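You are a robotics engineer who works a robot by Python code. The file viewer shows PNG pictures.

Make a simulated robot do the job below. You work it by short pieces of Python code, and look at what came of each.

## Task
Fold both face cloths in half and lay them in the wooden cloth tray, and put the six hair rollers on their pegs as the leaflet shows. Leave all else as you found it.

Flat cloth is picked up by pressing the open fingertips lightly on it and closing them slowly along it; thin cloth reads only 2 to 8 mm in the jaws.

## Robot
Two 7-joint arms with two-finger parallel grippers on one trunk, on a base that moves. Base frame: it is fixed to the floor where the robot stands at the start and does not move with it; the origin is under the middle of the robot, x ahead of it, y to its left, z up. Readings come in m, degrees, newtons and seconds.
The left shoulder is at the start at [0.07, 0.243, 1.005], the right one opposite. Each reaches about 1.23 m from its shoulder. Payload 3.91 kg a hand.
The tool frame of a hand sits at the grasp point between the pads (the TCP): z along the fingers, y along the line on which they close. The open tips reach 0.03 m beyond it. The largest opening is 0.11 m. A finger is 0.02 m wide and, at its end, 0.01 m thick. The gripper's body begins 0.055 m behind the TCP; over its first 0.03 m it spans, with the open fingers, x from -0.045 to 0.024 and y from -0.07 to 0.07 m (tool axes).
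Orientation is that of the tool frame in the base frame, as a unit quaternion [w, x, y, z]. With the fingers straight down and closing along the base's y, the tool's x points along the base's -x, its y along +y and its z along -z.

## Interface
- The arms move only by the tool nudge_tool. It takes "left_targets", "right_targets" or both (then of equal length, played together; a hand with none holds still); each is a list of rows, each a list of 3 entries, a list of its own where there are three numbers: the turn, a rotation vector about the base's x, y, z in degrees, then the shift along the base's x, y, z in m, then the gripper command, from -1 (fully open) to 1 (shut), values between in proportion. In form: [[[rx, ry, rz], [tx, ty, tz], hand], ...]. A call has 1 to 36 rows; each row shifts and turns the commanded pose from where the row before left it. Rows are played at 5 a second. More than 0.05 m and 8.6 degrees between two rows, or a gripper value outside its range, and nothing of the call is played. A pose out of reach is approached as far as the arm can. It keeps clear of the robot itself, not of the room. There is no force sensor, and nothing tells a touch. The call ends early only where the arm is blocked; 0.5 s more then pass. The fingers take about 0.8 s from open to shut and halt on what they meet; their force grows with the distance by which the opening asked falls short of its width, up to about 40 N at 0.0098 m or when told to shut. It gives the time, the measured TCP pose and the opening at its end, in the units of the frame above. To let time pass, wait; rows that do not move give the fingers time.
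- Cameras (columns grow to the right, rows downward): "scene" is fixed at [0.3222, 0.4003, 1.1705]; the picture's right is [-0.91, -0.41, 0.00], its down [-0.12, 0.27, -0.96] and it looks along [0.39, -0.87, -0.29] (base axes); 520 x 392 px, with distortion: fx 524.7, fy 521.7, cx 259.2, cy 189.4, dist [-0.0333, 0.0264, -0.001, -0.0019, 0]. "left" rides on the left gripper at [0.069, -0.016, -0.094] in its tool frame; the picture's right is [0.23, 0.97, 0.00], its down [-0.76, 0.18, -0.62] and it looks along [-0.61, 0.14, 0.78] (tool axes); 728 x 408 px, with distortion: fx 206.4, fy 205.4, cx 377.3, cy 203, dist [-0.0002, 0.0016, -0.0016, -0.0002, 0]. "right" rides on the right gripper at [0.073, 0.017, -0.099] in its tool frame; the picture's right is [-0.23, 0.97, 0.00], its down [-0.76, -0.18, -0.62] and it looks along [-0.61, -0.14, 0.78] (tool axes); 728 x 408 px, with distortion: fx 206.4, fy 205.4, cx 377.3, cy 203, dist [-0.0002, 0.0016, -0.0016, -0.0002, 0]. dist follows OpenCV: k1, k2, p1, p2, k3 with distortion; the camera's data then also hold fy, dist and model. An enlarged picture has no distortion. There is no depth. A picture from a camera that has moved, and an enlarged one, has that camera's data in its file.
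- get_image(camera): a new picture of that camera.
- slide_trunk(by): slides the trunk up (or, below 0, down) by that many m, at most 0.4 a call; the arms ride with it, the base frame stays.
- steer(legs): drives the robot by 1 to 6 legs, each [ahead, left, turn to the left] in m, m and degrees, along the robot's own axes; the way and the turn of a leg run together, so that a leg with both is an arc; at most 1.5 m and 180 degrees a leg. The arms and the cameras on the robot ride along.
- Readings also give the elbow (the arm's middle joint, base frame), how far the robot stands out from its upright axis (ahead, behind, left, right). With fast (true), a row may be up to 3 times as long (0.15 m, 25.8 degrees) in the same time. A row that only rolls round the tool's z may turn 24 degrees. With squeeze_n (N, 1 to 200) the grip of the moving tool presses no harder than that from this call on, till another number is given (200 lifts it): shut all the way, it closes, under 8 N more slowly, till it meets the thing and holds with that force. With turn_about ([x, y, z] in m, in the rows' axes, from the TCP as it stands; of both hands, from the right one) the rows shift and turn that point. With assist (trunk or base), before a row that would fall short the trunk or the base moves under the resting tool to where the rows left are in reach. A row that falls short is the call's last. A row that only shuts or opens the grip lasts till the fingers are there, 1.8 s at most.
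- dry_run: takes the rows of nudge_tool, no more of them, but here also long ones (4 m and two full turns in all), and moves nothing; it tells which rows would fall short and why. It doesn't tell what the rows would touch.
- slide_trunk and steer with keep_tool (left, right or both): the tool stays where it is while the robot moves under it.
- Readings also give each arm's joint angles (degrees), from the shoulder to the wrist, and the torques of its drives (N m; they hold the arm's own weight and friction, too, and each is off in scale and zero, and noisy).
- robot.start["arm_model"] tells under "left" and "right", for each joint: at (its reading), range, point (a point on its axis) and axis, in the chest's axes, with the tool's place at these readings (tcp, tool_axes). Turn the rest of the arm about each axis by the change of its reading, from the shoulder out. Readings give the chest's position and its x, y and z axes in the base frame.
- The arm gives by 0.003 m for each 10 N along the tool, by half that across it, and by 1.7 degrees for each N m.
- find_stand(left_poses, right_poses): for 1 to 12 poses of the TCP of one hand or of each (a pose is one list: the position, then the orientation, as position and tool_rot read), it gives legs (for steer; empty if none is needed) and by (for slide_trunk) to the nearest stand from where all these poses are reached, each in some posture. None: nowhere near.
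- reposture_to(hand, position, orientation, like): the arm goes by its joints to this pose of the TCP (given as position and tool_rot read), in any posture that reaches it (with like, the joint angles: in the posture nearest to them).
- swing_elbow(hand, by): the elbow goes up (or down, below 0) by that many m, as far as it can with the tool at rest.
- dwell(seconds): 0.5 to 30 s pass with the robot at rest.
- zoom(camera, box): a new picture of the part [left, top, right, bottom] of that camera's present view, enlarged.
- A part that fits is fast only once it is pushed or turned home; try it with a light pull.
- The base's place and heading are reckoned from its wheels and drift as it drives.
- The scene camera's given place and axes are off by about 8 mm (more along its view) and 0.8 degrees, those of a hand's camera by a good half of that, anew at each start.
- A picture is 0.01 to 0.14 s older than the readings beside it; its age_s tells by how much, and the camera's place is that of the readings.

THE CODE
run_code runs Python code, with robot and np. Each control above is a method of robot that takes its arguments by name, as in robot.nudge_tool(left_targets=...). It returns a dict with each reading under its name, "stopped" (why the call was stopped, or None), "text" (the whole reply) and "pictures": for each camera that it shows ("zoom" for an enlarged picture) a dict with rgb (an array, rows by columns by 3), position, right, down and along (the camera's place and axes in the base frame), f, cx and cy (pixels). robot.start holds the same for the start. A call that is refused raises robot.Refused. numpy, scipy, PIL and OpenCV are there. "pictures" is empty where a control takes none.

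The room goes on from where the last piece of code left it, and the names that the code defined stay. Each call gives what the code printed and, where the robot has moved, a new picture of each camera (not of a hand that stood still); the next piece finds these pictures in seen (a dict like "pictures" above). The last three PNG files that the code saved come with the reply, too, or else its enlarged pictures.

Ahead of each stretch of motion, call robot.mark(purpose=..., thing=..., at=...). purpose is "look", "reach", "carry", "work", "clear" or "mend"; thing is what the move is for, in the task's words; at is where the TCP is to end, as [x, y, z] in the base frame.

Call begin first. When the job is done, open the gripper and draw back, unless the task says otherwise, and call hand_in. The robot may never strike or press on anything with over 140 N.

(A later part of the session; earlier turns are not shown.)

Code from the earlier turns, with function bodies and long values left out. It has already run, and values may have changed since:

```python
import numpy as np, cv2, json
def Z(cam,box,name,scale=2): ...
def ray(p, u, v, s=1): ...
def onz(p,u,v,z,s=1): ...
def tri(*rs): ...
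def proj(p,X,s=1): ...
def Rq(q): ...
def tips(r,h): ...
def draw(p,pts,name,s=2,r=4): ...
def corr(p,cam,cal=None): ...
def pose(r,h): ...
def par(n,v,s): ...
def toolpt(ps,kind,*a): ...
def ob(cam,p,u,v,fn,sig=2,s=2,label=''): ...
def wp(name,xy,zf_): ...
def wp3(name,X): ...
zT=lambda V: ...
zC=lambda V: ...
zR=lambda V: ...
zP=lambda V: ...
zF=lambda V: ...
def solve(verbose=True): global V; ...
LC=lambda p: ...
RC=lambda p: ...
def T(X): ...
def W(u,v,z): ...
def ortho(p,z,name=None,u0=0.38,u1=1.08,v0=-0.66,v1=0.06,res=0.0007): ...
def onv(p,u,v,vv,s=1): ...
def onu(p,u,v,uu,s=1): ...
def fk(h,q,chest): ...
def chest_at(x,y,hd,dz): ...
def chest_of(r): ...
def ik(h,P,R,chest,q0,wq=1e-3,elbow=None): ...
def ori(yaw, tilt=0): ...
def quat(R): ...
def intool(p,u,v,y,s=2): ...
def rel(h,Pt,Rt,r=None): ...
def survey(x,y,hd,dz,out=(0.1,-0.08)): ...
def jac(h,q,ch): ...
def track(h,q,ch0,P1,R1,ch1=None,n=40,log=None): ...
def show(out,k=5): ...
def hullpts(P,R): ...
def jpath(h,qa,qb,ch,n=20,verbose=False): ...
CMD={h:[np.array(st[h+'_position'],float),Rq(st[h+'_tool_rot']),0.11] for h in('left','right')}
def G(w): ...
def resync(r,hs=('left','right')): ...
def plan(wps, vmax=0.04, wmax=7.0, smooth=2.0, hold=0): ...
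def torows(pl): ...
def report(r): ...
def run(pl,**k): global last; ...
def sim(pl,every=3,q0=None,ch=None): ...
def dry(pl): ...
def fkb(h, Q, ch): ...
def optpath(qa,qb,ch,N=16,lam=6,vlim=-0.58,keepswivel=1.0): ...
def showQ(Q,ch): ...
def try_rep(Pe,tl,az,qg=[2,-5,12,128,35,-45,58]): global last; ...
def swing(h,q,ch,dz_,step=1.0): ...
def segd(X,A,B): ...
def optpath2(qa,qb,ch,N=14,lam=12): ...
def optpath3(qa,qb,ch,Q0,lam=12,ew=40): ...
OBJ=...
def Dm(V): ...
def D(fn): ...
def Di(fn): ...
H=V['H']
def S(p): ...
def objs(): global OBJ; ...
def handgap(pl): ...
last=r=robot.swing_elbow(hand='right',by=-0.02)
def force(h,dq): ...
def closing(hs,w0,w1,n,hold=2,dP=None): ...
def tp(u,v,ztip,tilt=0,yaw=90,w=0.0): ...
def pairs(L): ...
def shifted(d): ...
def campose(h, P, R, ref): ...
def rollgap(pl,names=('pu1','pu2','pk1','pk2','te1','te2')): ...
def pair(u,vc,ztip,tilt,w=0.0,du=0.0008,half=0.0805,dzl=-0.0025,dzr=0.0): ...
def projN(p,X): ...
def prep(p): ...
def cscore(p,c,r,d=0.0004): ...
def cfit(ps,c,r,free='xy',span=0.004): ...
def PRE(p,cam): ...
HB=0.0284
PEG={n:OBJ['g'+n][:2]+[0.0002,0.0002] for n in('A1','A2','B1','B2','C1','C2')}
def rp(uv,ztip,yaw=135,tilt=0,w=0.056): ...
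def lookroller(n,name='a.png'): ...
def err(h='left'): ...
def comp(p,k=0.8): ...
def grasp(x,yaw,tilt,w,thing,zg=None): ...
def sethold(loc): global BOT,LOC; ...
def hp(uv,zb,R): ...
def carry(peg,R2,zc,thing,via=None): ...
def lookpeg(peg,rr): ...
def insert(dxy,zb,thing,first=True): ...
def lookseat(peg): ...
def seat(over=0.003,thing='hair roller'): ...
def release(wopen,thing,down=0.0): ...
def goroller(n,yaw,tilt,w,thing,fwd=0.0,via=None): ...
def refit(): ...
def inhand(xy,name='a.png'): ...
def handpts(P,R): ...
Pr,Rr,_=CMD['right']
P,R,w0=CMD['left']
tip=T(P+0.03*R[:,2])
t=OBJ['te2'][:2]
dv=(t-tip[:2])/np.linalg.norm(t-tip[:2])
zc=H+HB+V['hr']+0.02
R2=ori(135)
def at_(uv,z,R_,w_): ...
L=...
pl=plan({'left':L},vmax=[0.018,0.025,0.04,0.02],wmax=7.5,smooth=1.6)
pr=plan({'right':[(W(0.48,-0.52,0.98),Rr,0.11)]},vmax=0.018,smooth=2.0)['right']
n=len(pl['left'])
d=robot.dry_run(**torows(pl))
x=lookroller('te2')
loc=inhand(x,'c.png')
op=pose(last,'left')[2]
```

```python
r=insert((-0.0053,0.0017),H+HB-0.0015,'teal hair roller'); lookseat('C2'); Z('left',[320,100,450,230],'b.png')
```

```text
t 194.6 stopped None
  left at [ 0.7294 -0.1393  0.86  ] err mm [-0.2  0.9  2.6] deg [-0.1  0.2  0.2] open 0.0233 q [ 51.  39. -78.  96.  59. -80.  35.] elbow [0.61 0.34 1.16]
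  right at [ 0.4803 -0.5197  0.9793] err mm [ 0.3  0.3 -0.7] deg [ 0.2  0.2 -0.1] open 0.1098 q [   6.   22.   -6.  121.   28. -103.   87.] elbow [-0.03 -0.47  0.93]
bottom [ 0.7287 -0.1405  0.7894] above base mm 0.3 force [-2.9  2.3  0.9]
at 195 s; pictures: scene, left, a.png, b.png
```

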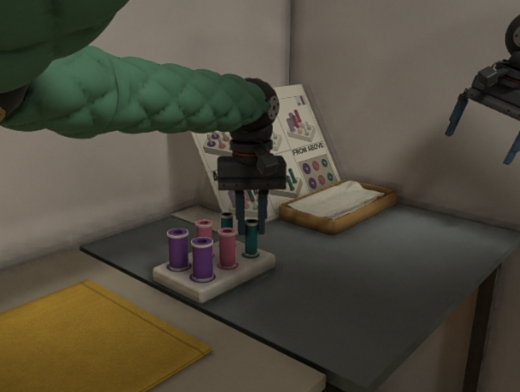

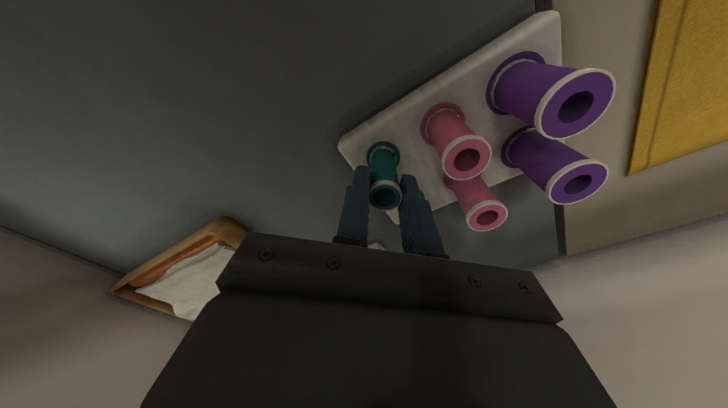

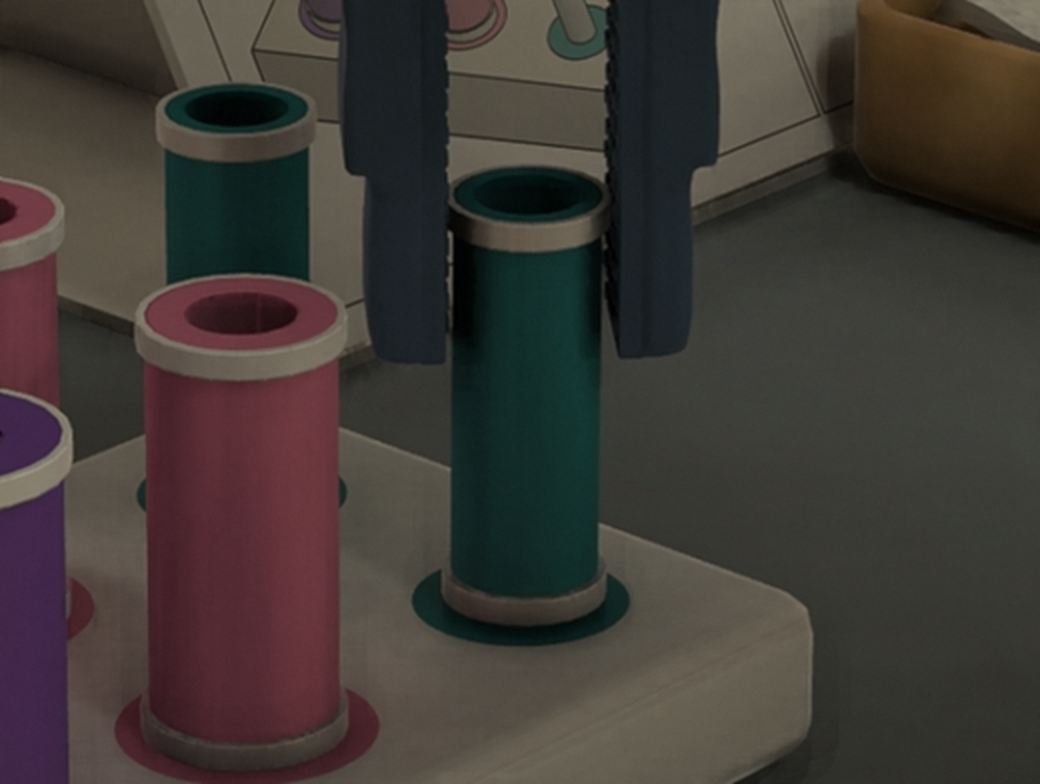

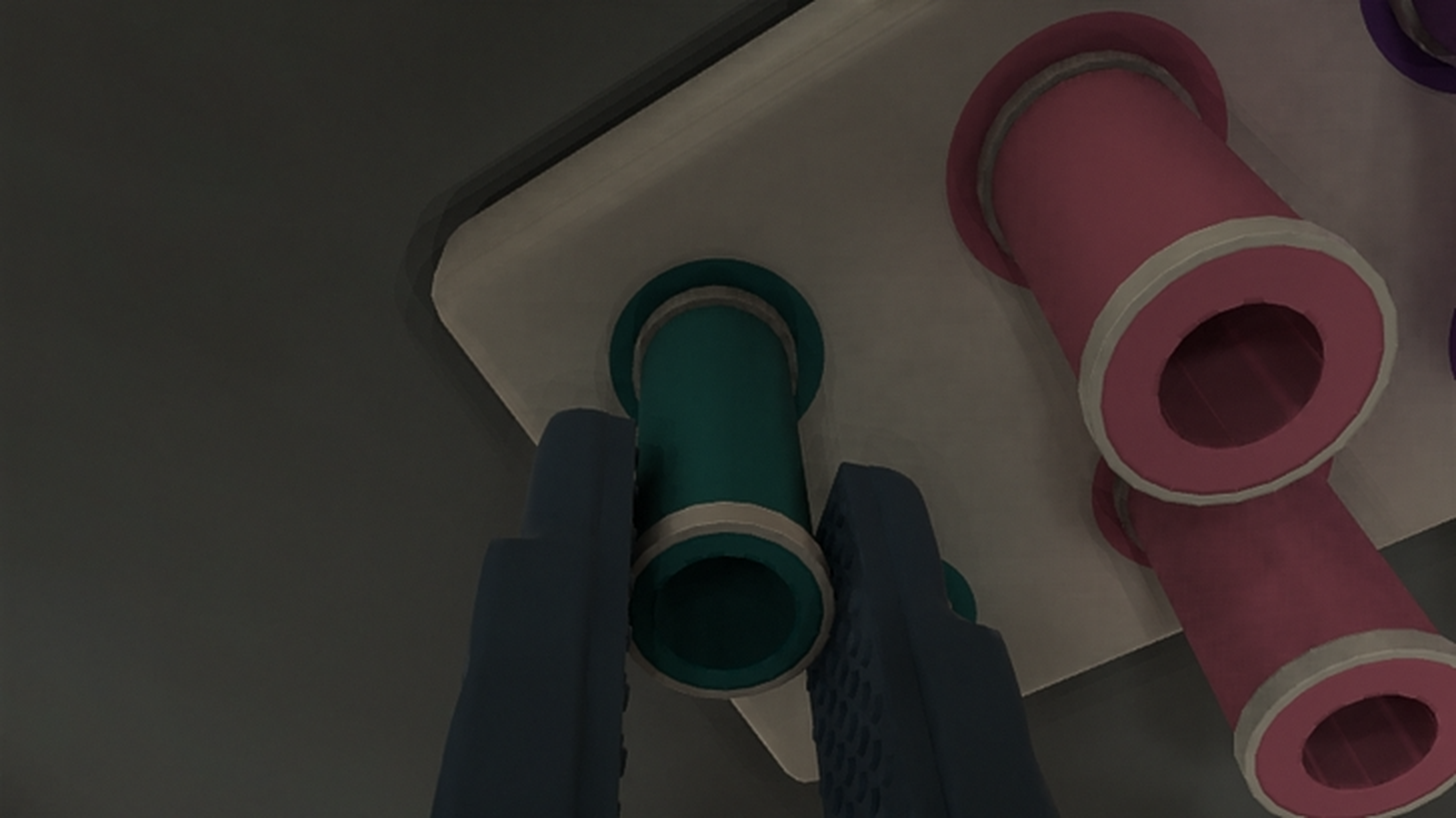

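```python
r=release(0.044,'teal hair roller')
P,R,w0=CMD['left']; p=T(P)
L=[(W(p[0],p[1],0.897),R,w0),(W(p[0]-0.02,p[1],0.925),R,0.055),(W(0.60,-0.14,0.98),R,0.11)]
pl=plan({'left':L},vmax=[0.018,0.028,0.035],wmax=7.5,smooth=1.8)
d=robot.dry_run(**torows(pl)); print(d['text']); assert d['text'].startswith('every')
sim(pl,3)
robot.mark(purpose='clear',thing='teal hair roller',at=pl['left'][-1][0].tolist())
r=run(pl)
Z('scene',[140,195,290,310],'a.png'); Z('scene',[275,160,405,250],'b.png'); Z('scene',[170,75,360,235],'c.png')
```

```text
t 195.4 stopped None
  left at [ 0.729  -0.1391  0.8601] err mm [-0.6  1.1  2.7] deg [-0.1  0.4  0.2] open 0.0443 q [ 51.  39. -78.  96.  59. -80.  35.] elbow [0.61 0.34 1.16]
  right at [ 0.4802 -0.5198  0.9793] err mm [ 0.2  0.2 -0.7] deg [ 0.2  0.2 -0.1] open 0.1098 q [   6.   22.   -6.  121.   28. -103.   87.] elbow [-0.03 -0.47  0.93]
every row is in reach
left 9 rows
   2 [ 0.727 -0.14   0.894] [ 53.  39. -77.  97.  60. -83.  35.] elbow [0.61 0.34 1.17] err 0.000
   5 [ 0.663 -0.14   0.948] [ 53.  41. -77. 108.  61. -88.  43.] elbow [0.61 0.36 1.18] err 0.000
   8 [ 0.6  -0.14  0.98] [ 53.  41. -77. 117.  60. -92.  50.] elbow [0.61 0.36 1.17] err 0.000
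t 197.6 stopped None
  left at [ 0.5978 -0.1401  0.9799] err mm [-2.2 -0.1 -0.1] deg [-0.4 -0.1 -0.2] open 0.1099 q [ 54.  42. -77. 118.  60. -91.  51.] elbow [0.61 0.36 1.18]
  right at [ 0.4803 -0.5198  0.9793] err mm [ 0.3  0.2 -0.7] deg [ 0.2  0.2 -0.1] open 0.1098 q [   6.   22.   -6.  121.   28. -103.   87.] elbow [-0.03 -0.47  0.93]
at 198 s; pictures: scene, left, a.png, b.png, c.png
```

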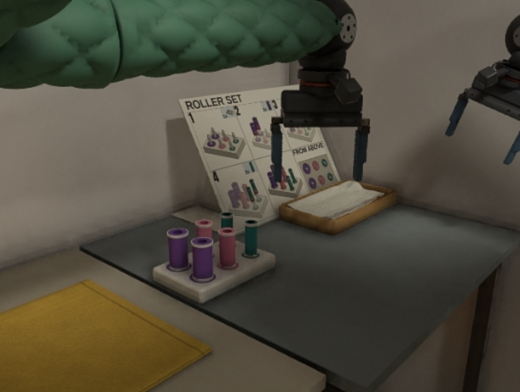

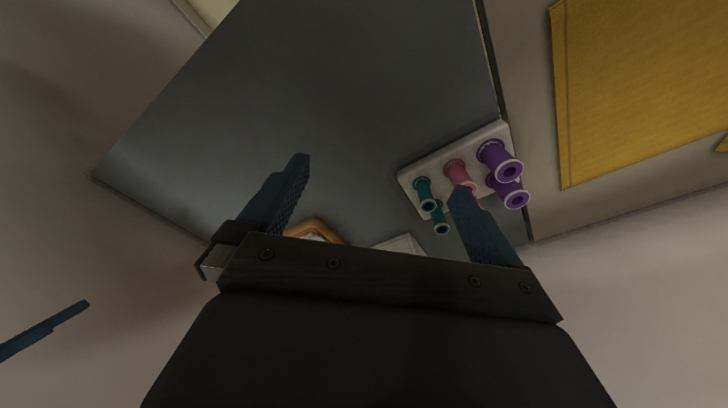

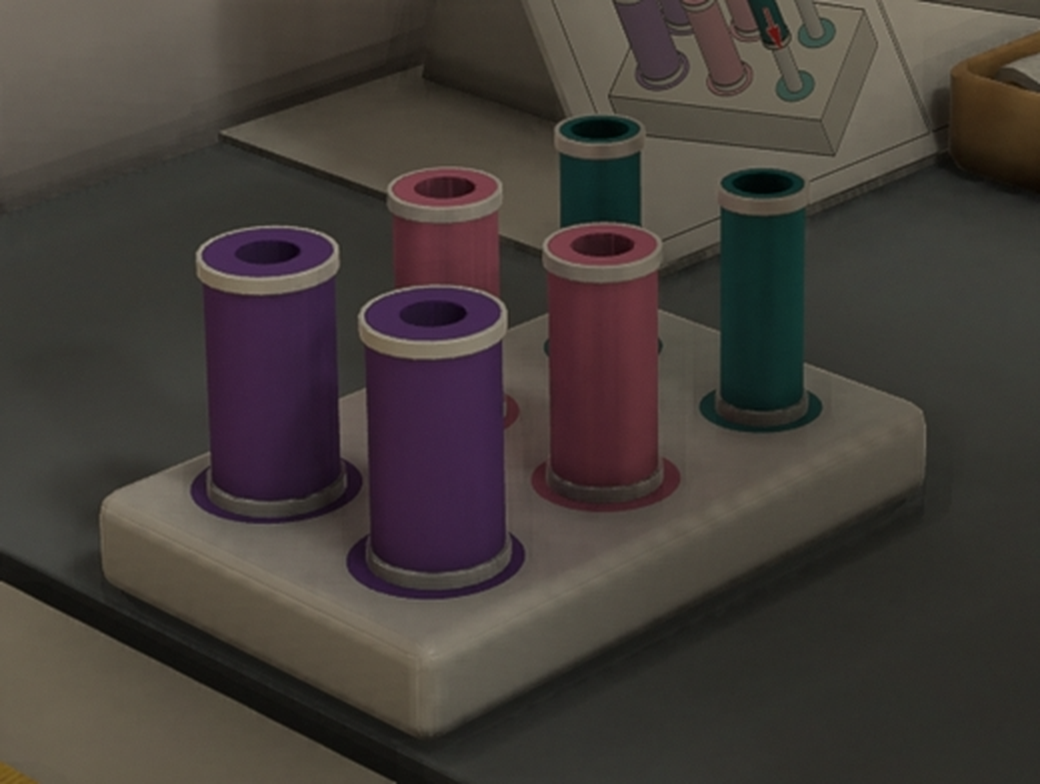

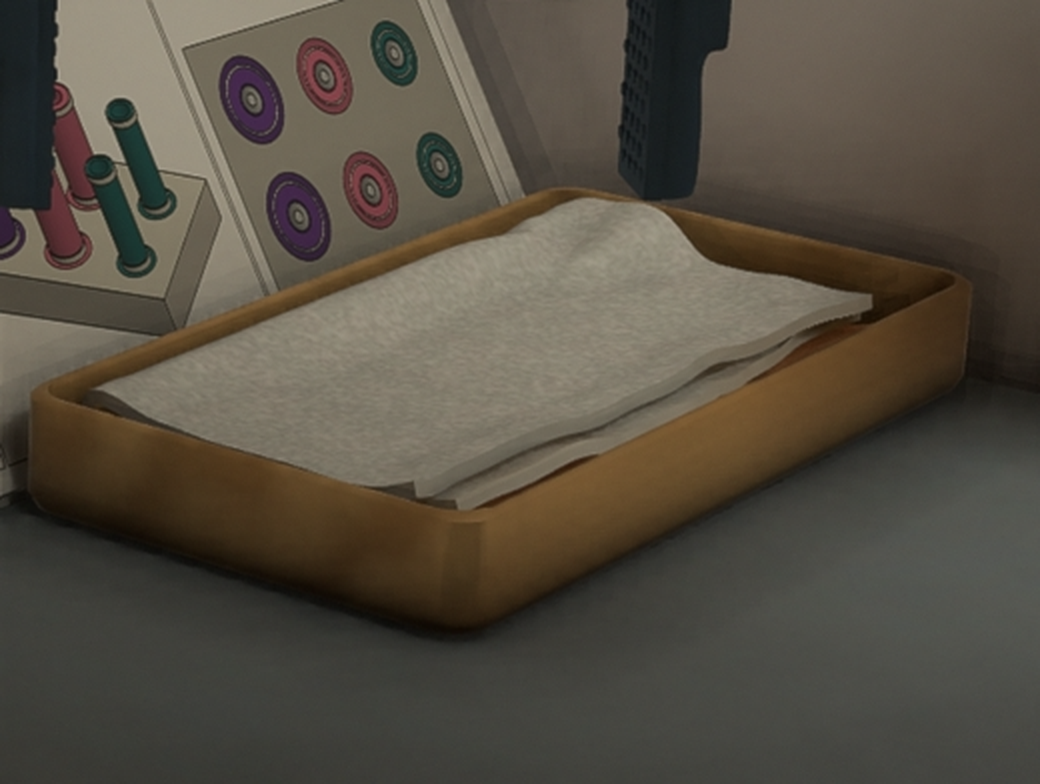

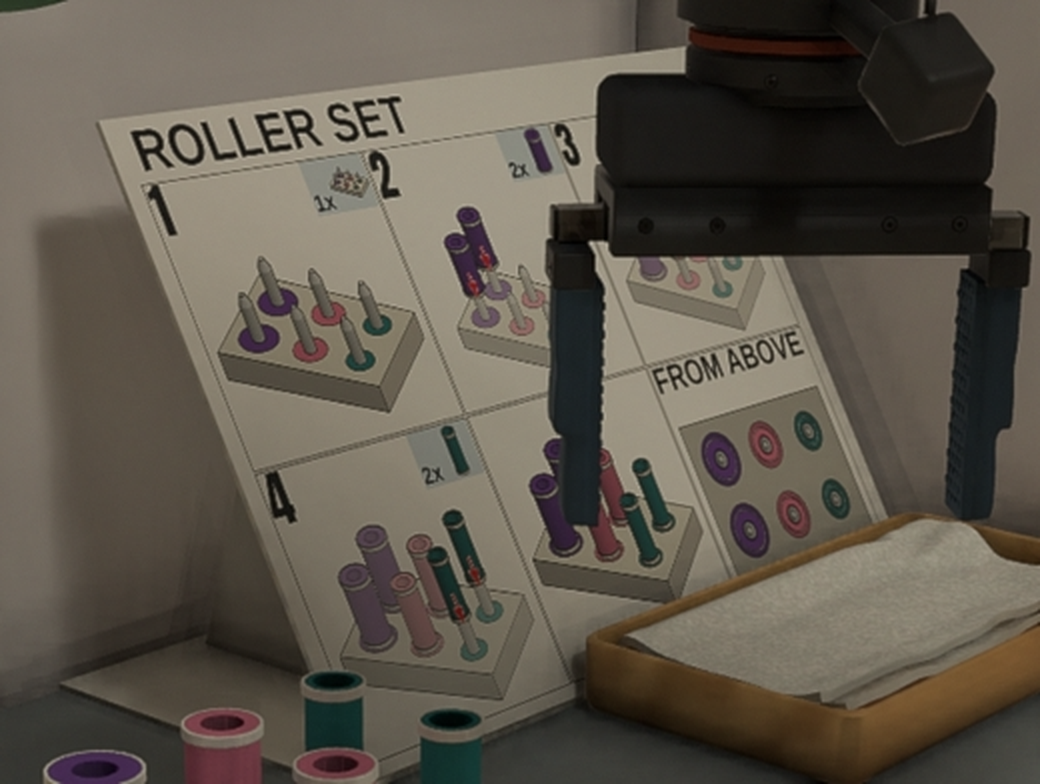

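```python
p=S(robot.zoom(camera='scene',box=[150,200,280,298])['pictures']['zoom'])
for n in ('A1','A2','B1','B2','C1','C2'):
    best=[]
    x,s=cfit(p,[*PEG[n],H+HB+V['hr']],0.0076,'xy',0.002)
    u0,v0=proj(p,W(*PEG[n],H+HB+V['hr'])); u1,v1=proj(p,W(*x[:3])); u2,v2=proj(p,W(*PEG[n],H+HB+V['hr']+0.001))
    print(n,'top vs seated height, mm: %.1f'%((v1-v0)/(v2-v0)),'score %.2f'%s)
Z('right',[440,0,660,150],'a.png'); Z('left',[500,0,728,260],'b.png')
from PIL import Image
Image.fromarray(robot.start['pictures']['scene']['rgb']).resize((1040,784)).save('c.png')
```

```text
A1 top vs seated height, mm: -0.9 score 1.36
A2 top vs seated height, mm: 0.1 score 1.39
B1 top vs seated height, mm: -0.2 score 1.44
B2 top vs seated height, mm: -0.0 score 1.52
C1 top vs seated height, mm: 0.0 score 1.37
C2 top vs seated height, mm: -0.3 score 1.44
at 198 s; pictures: a.png, b.png, c.png
```

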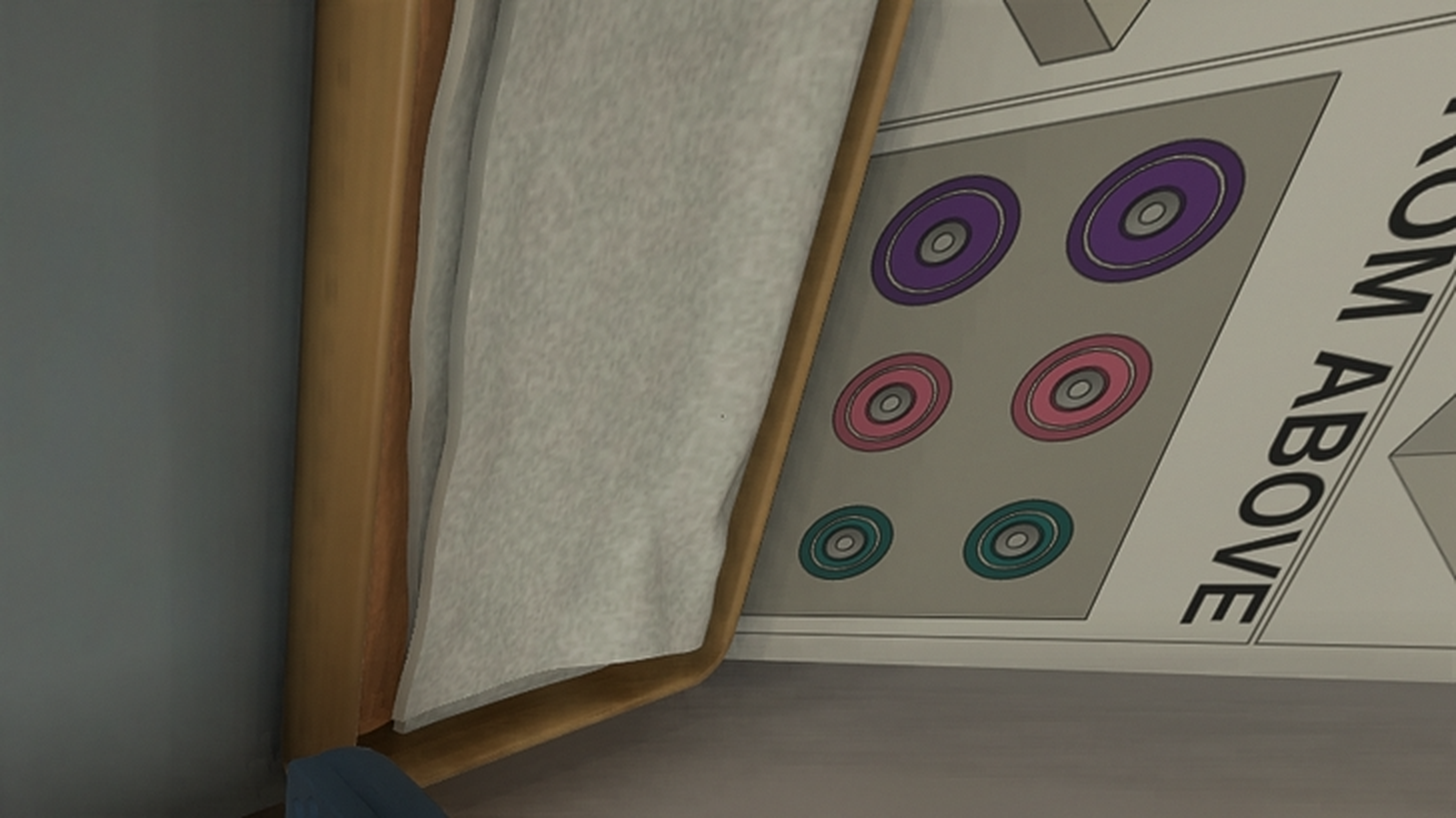

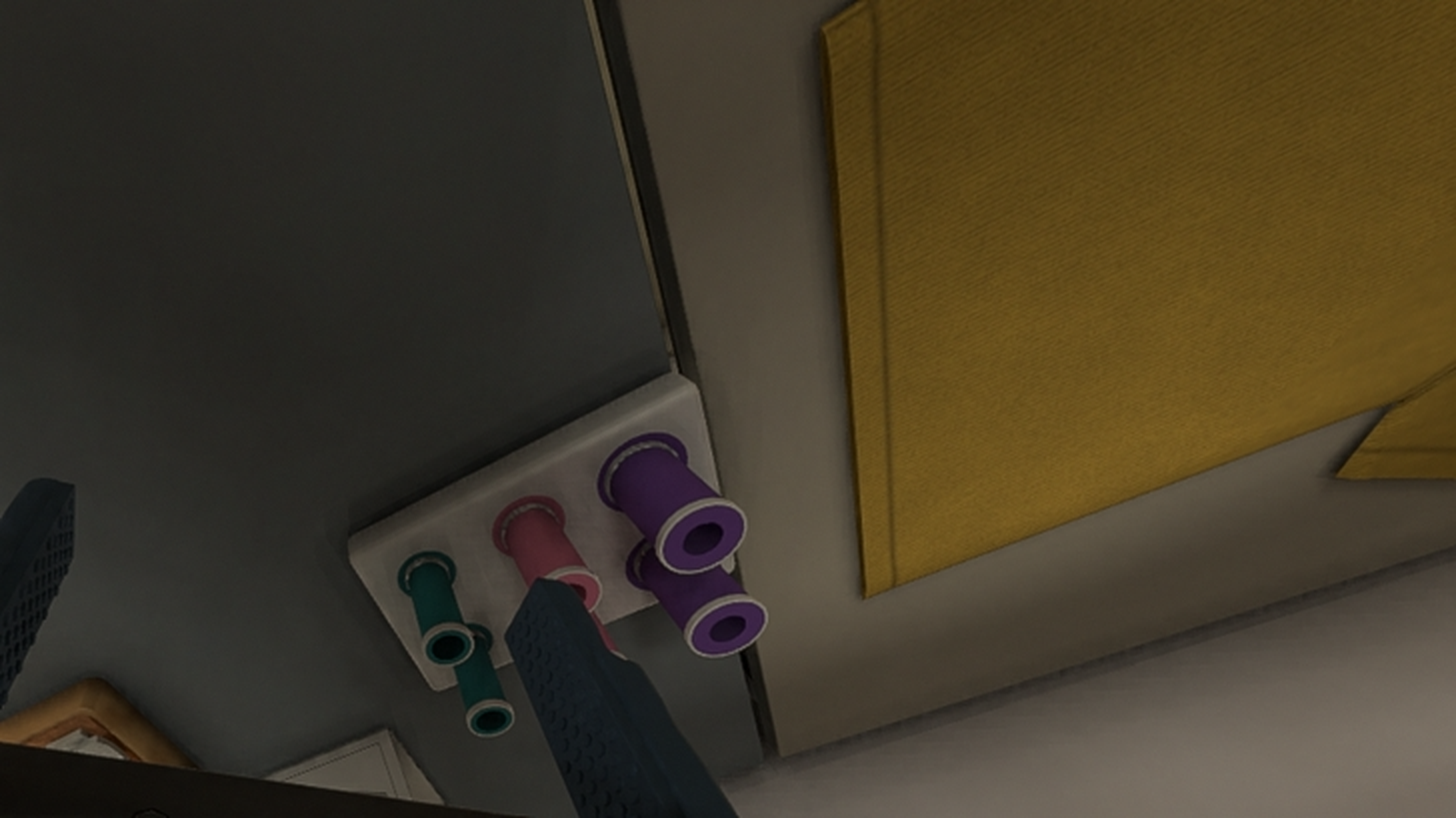

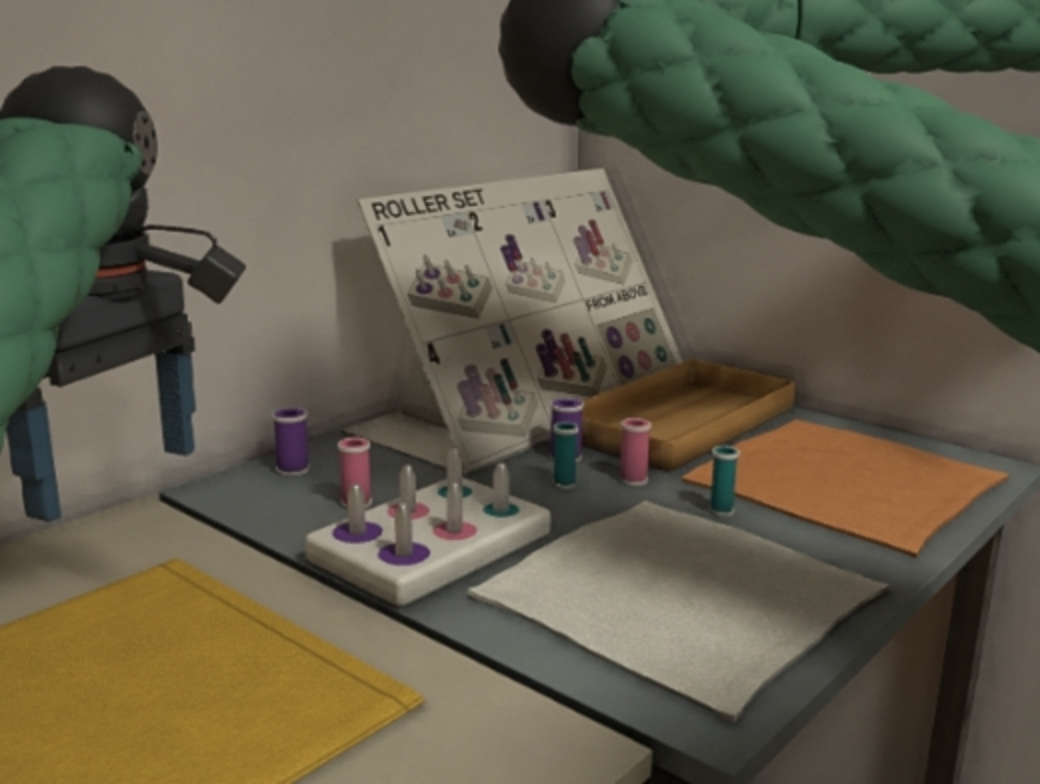

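Request:
hand_in()

```text
Handed in.
```

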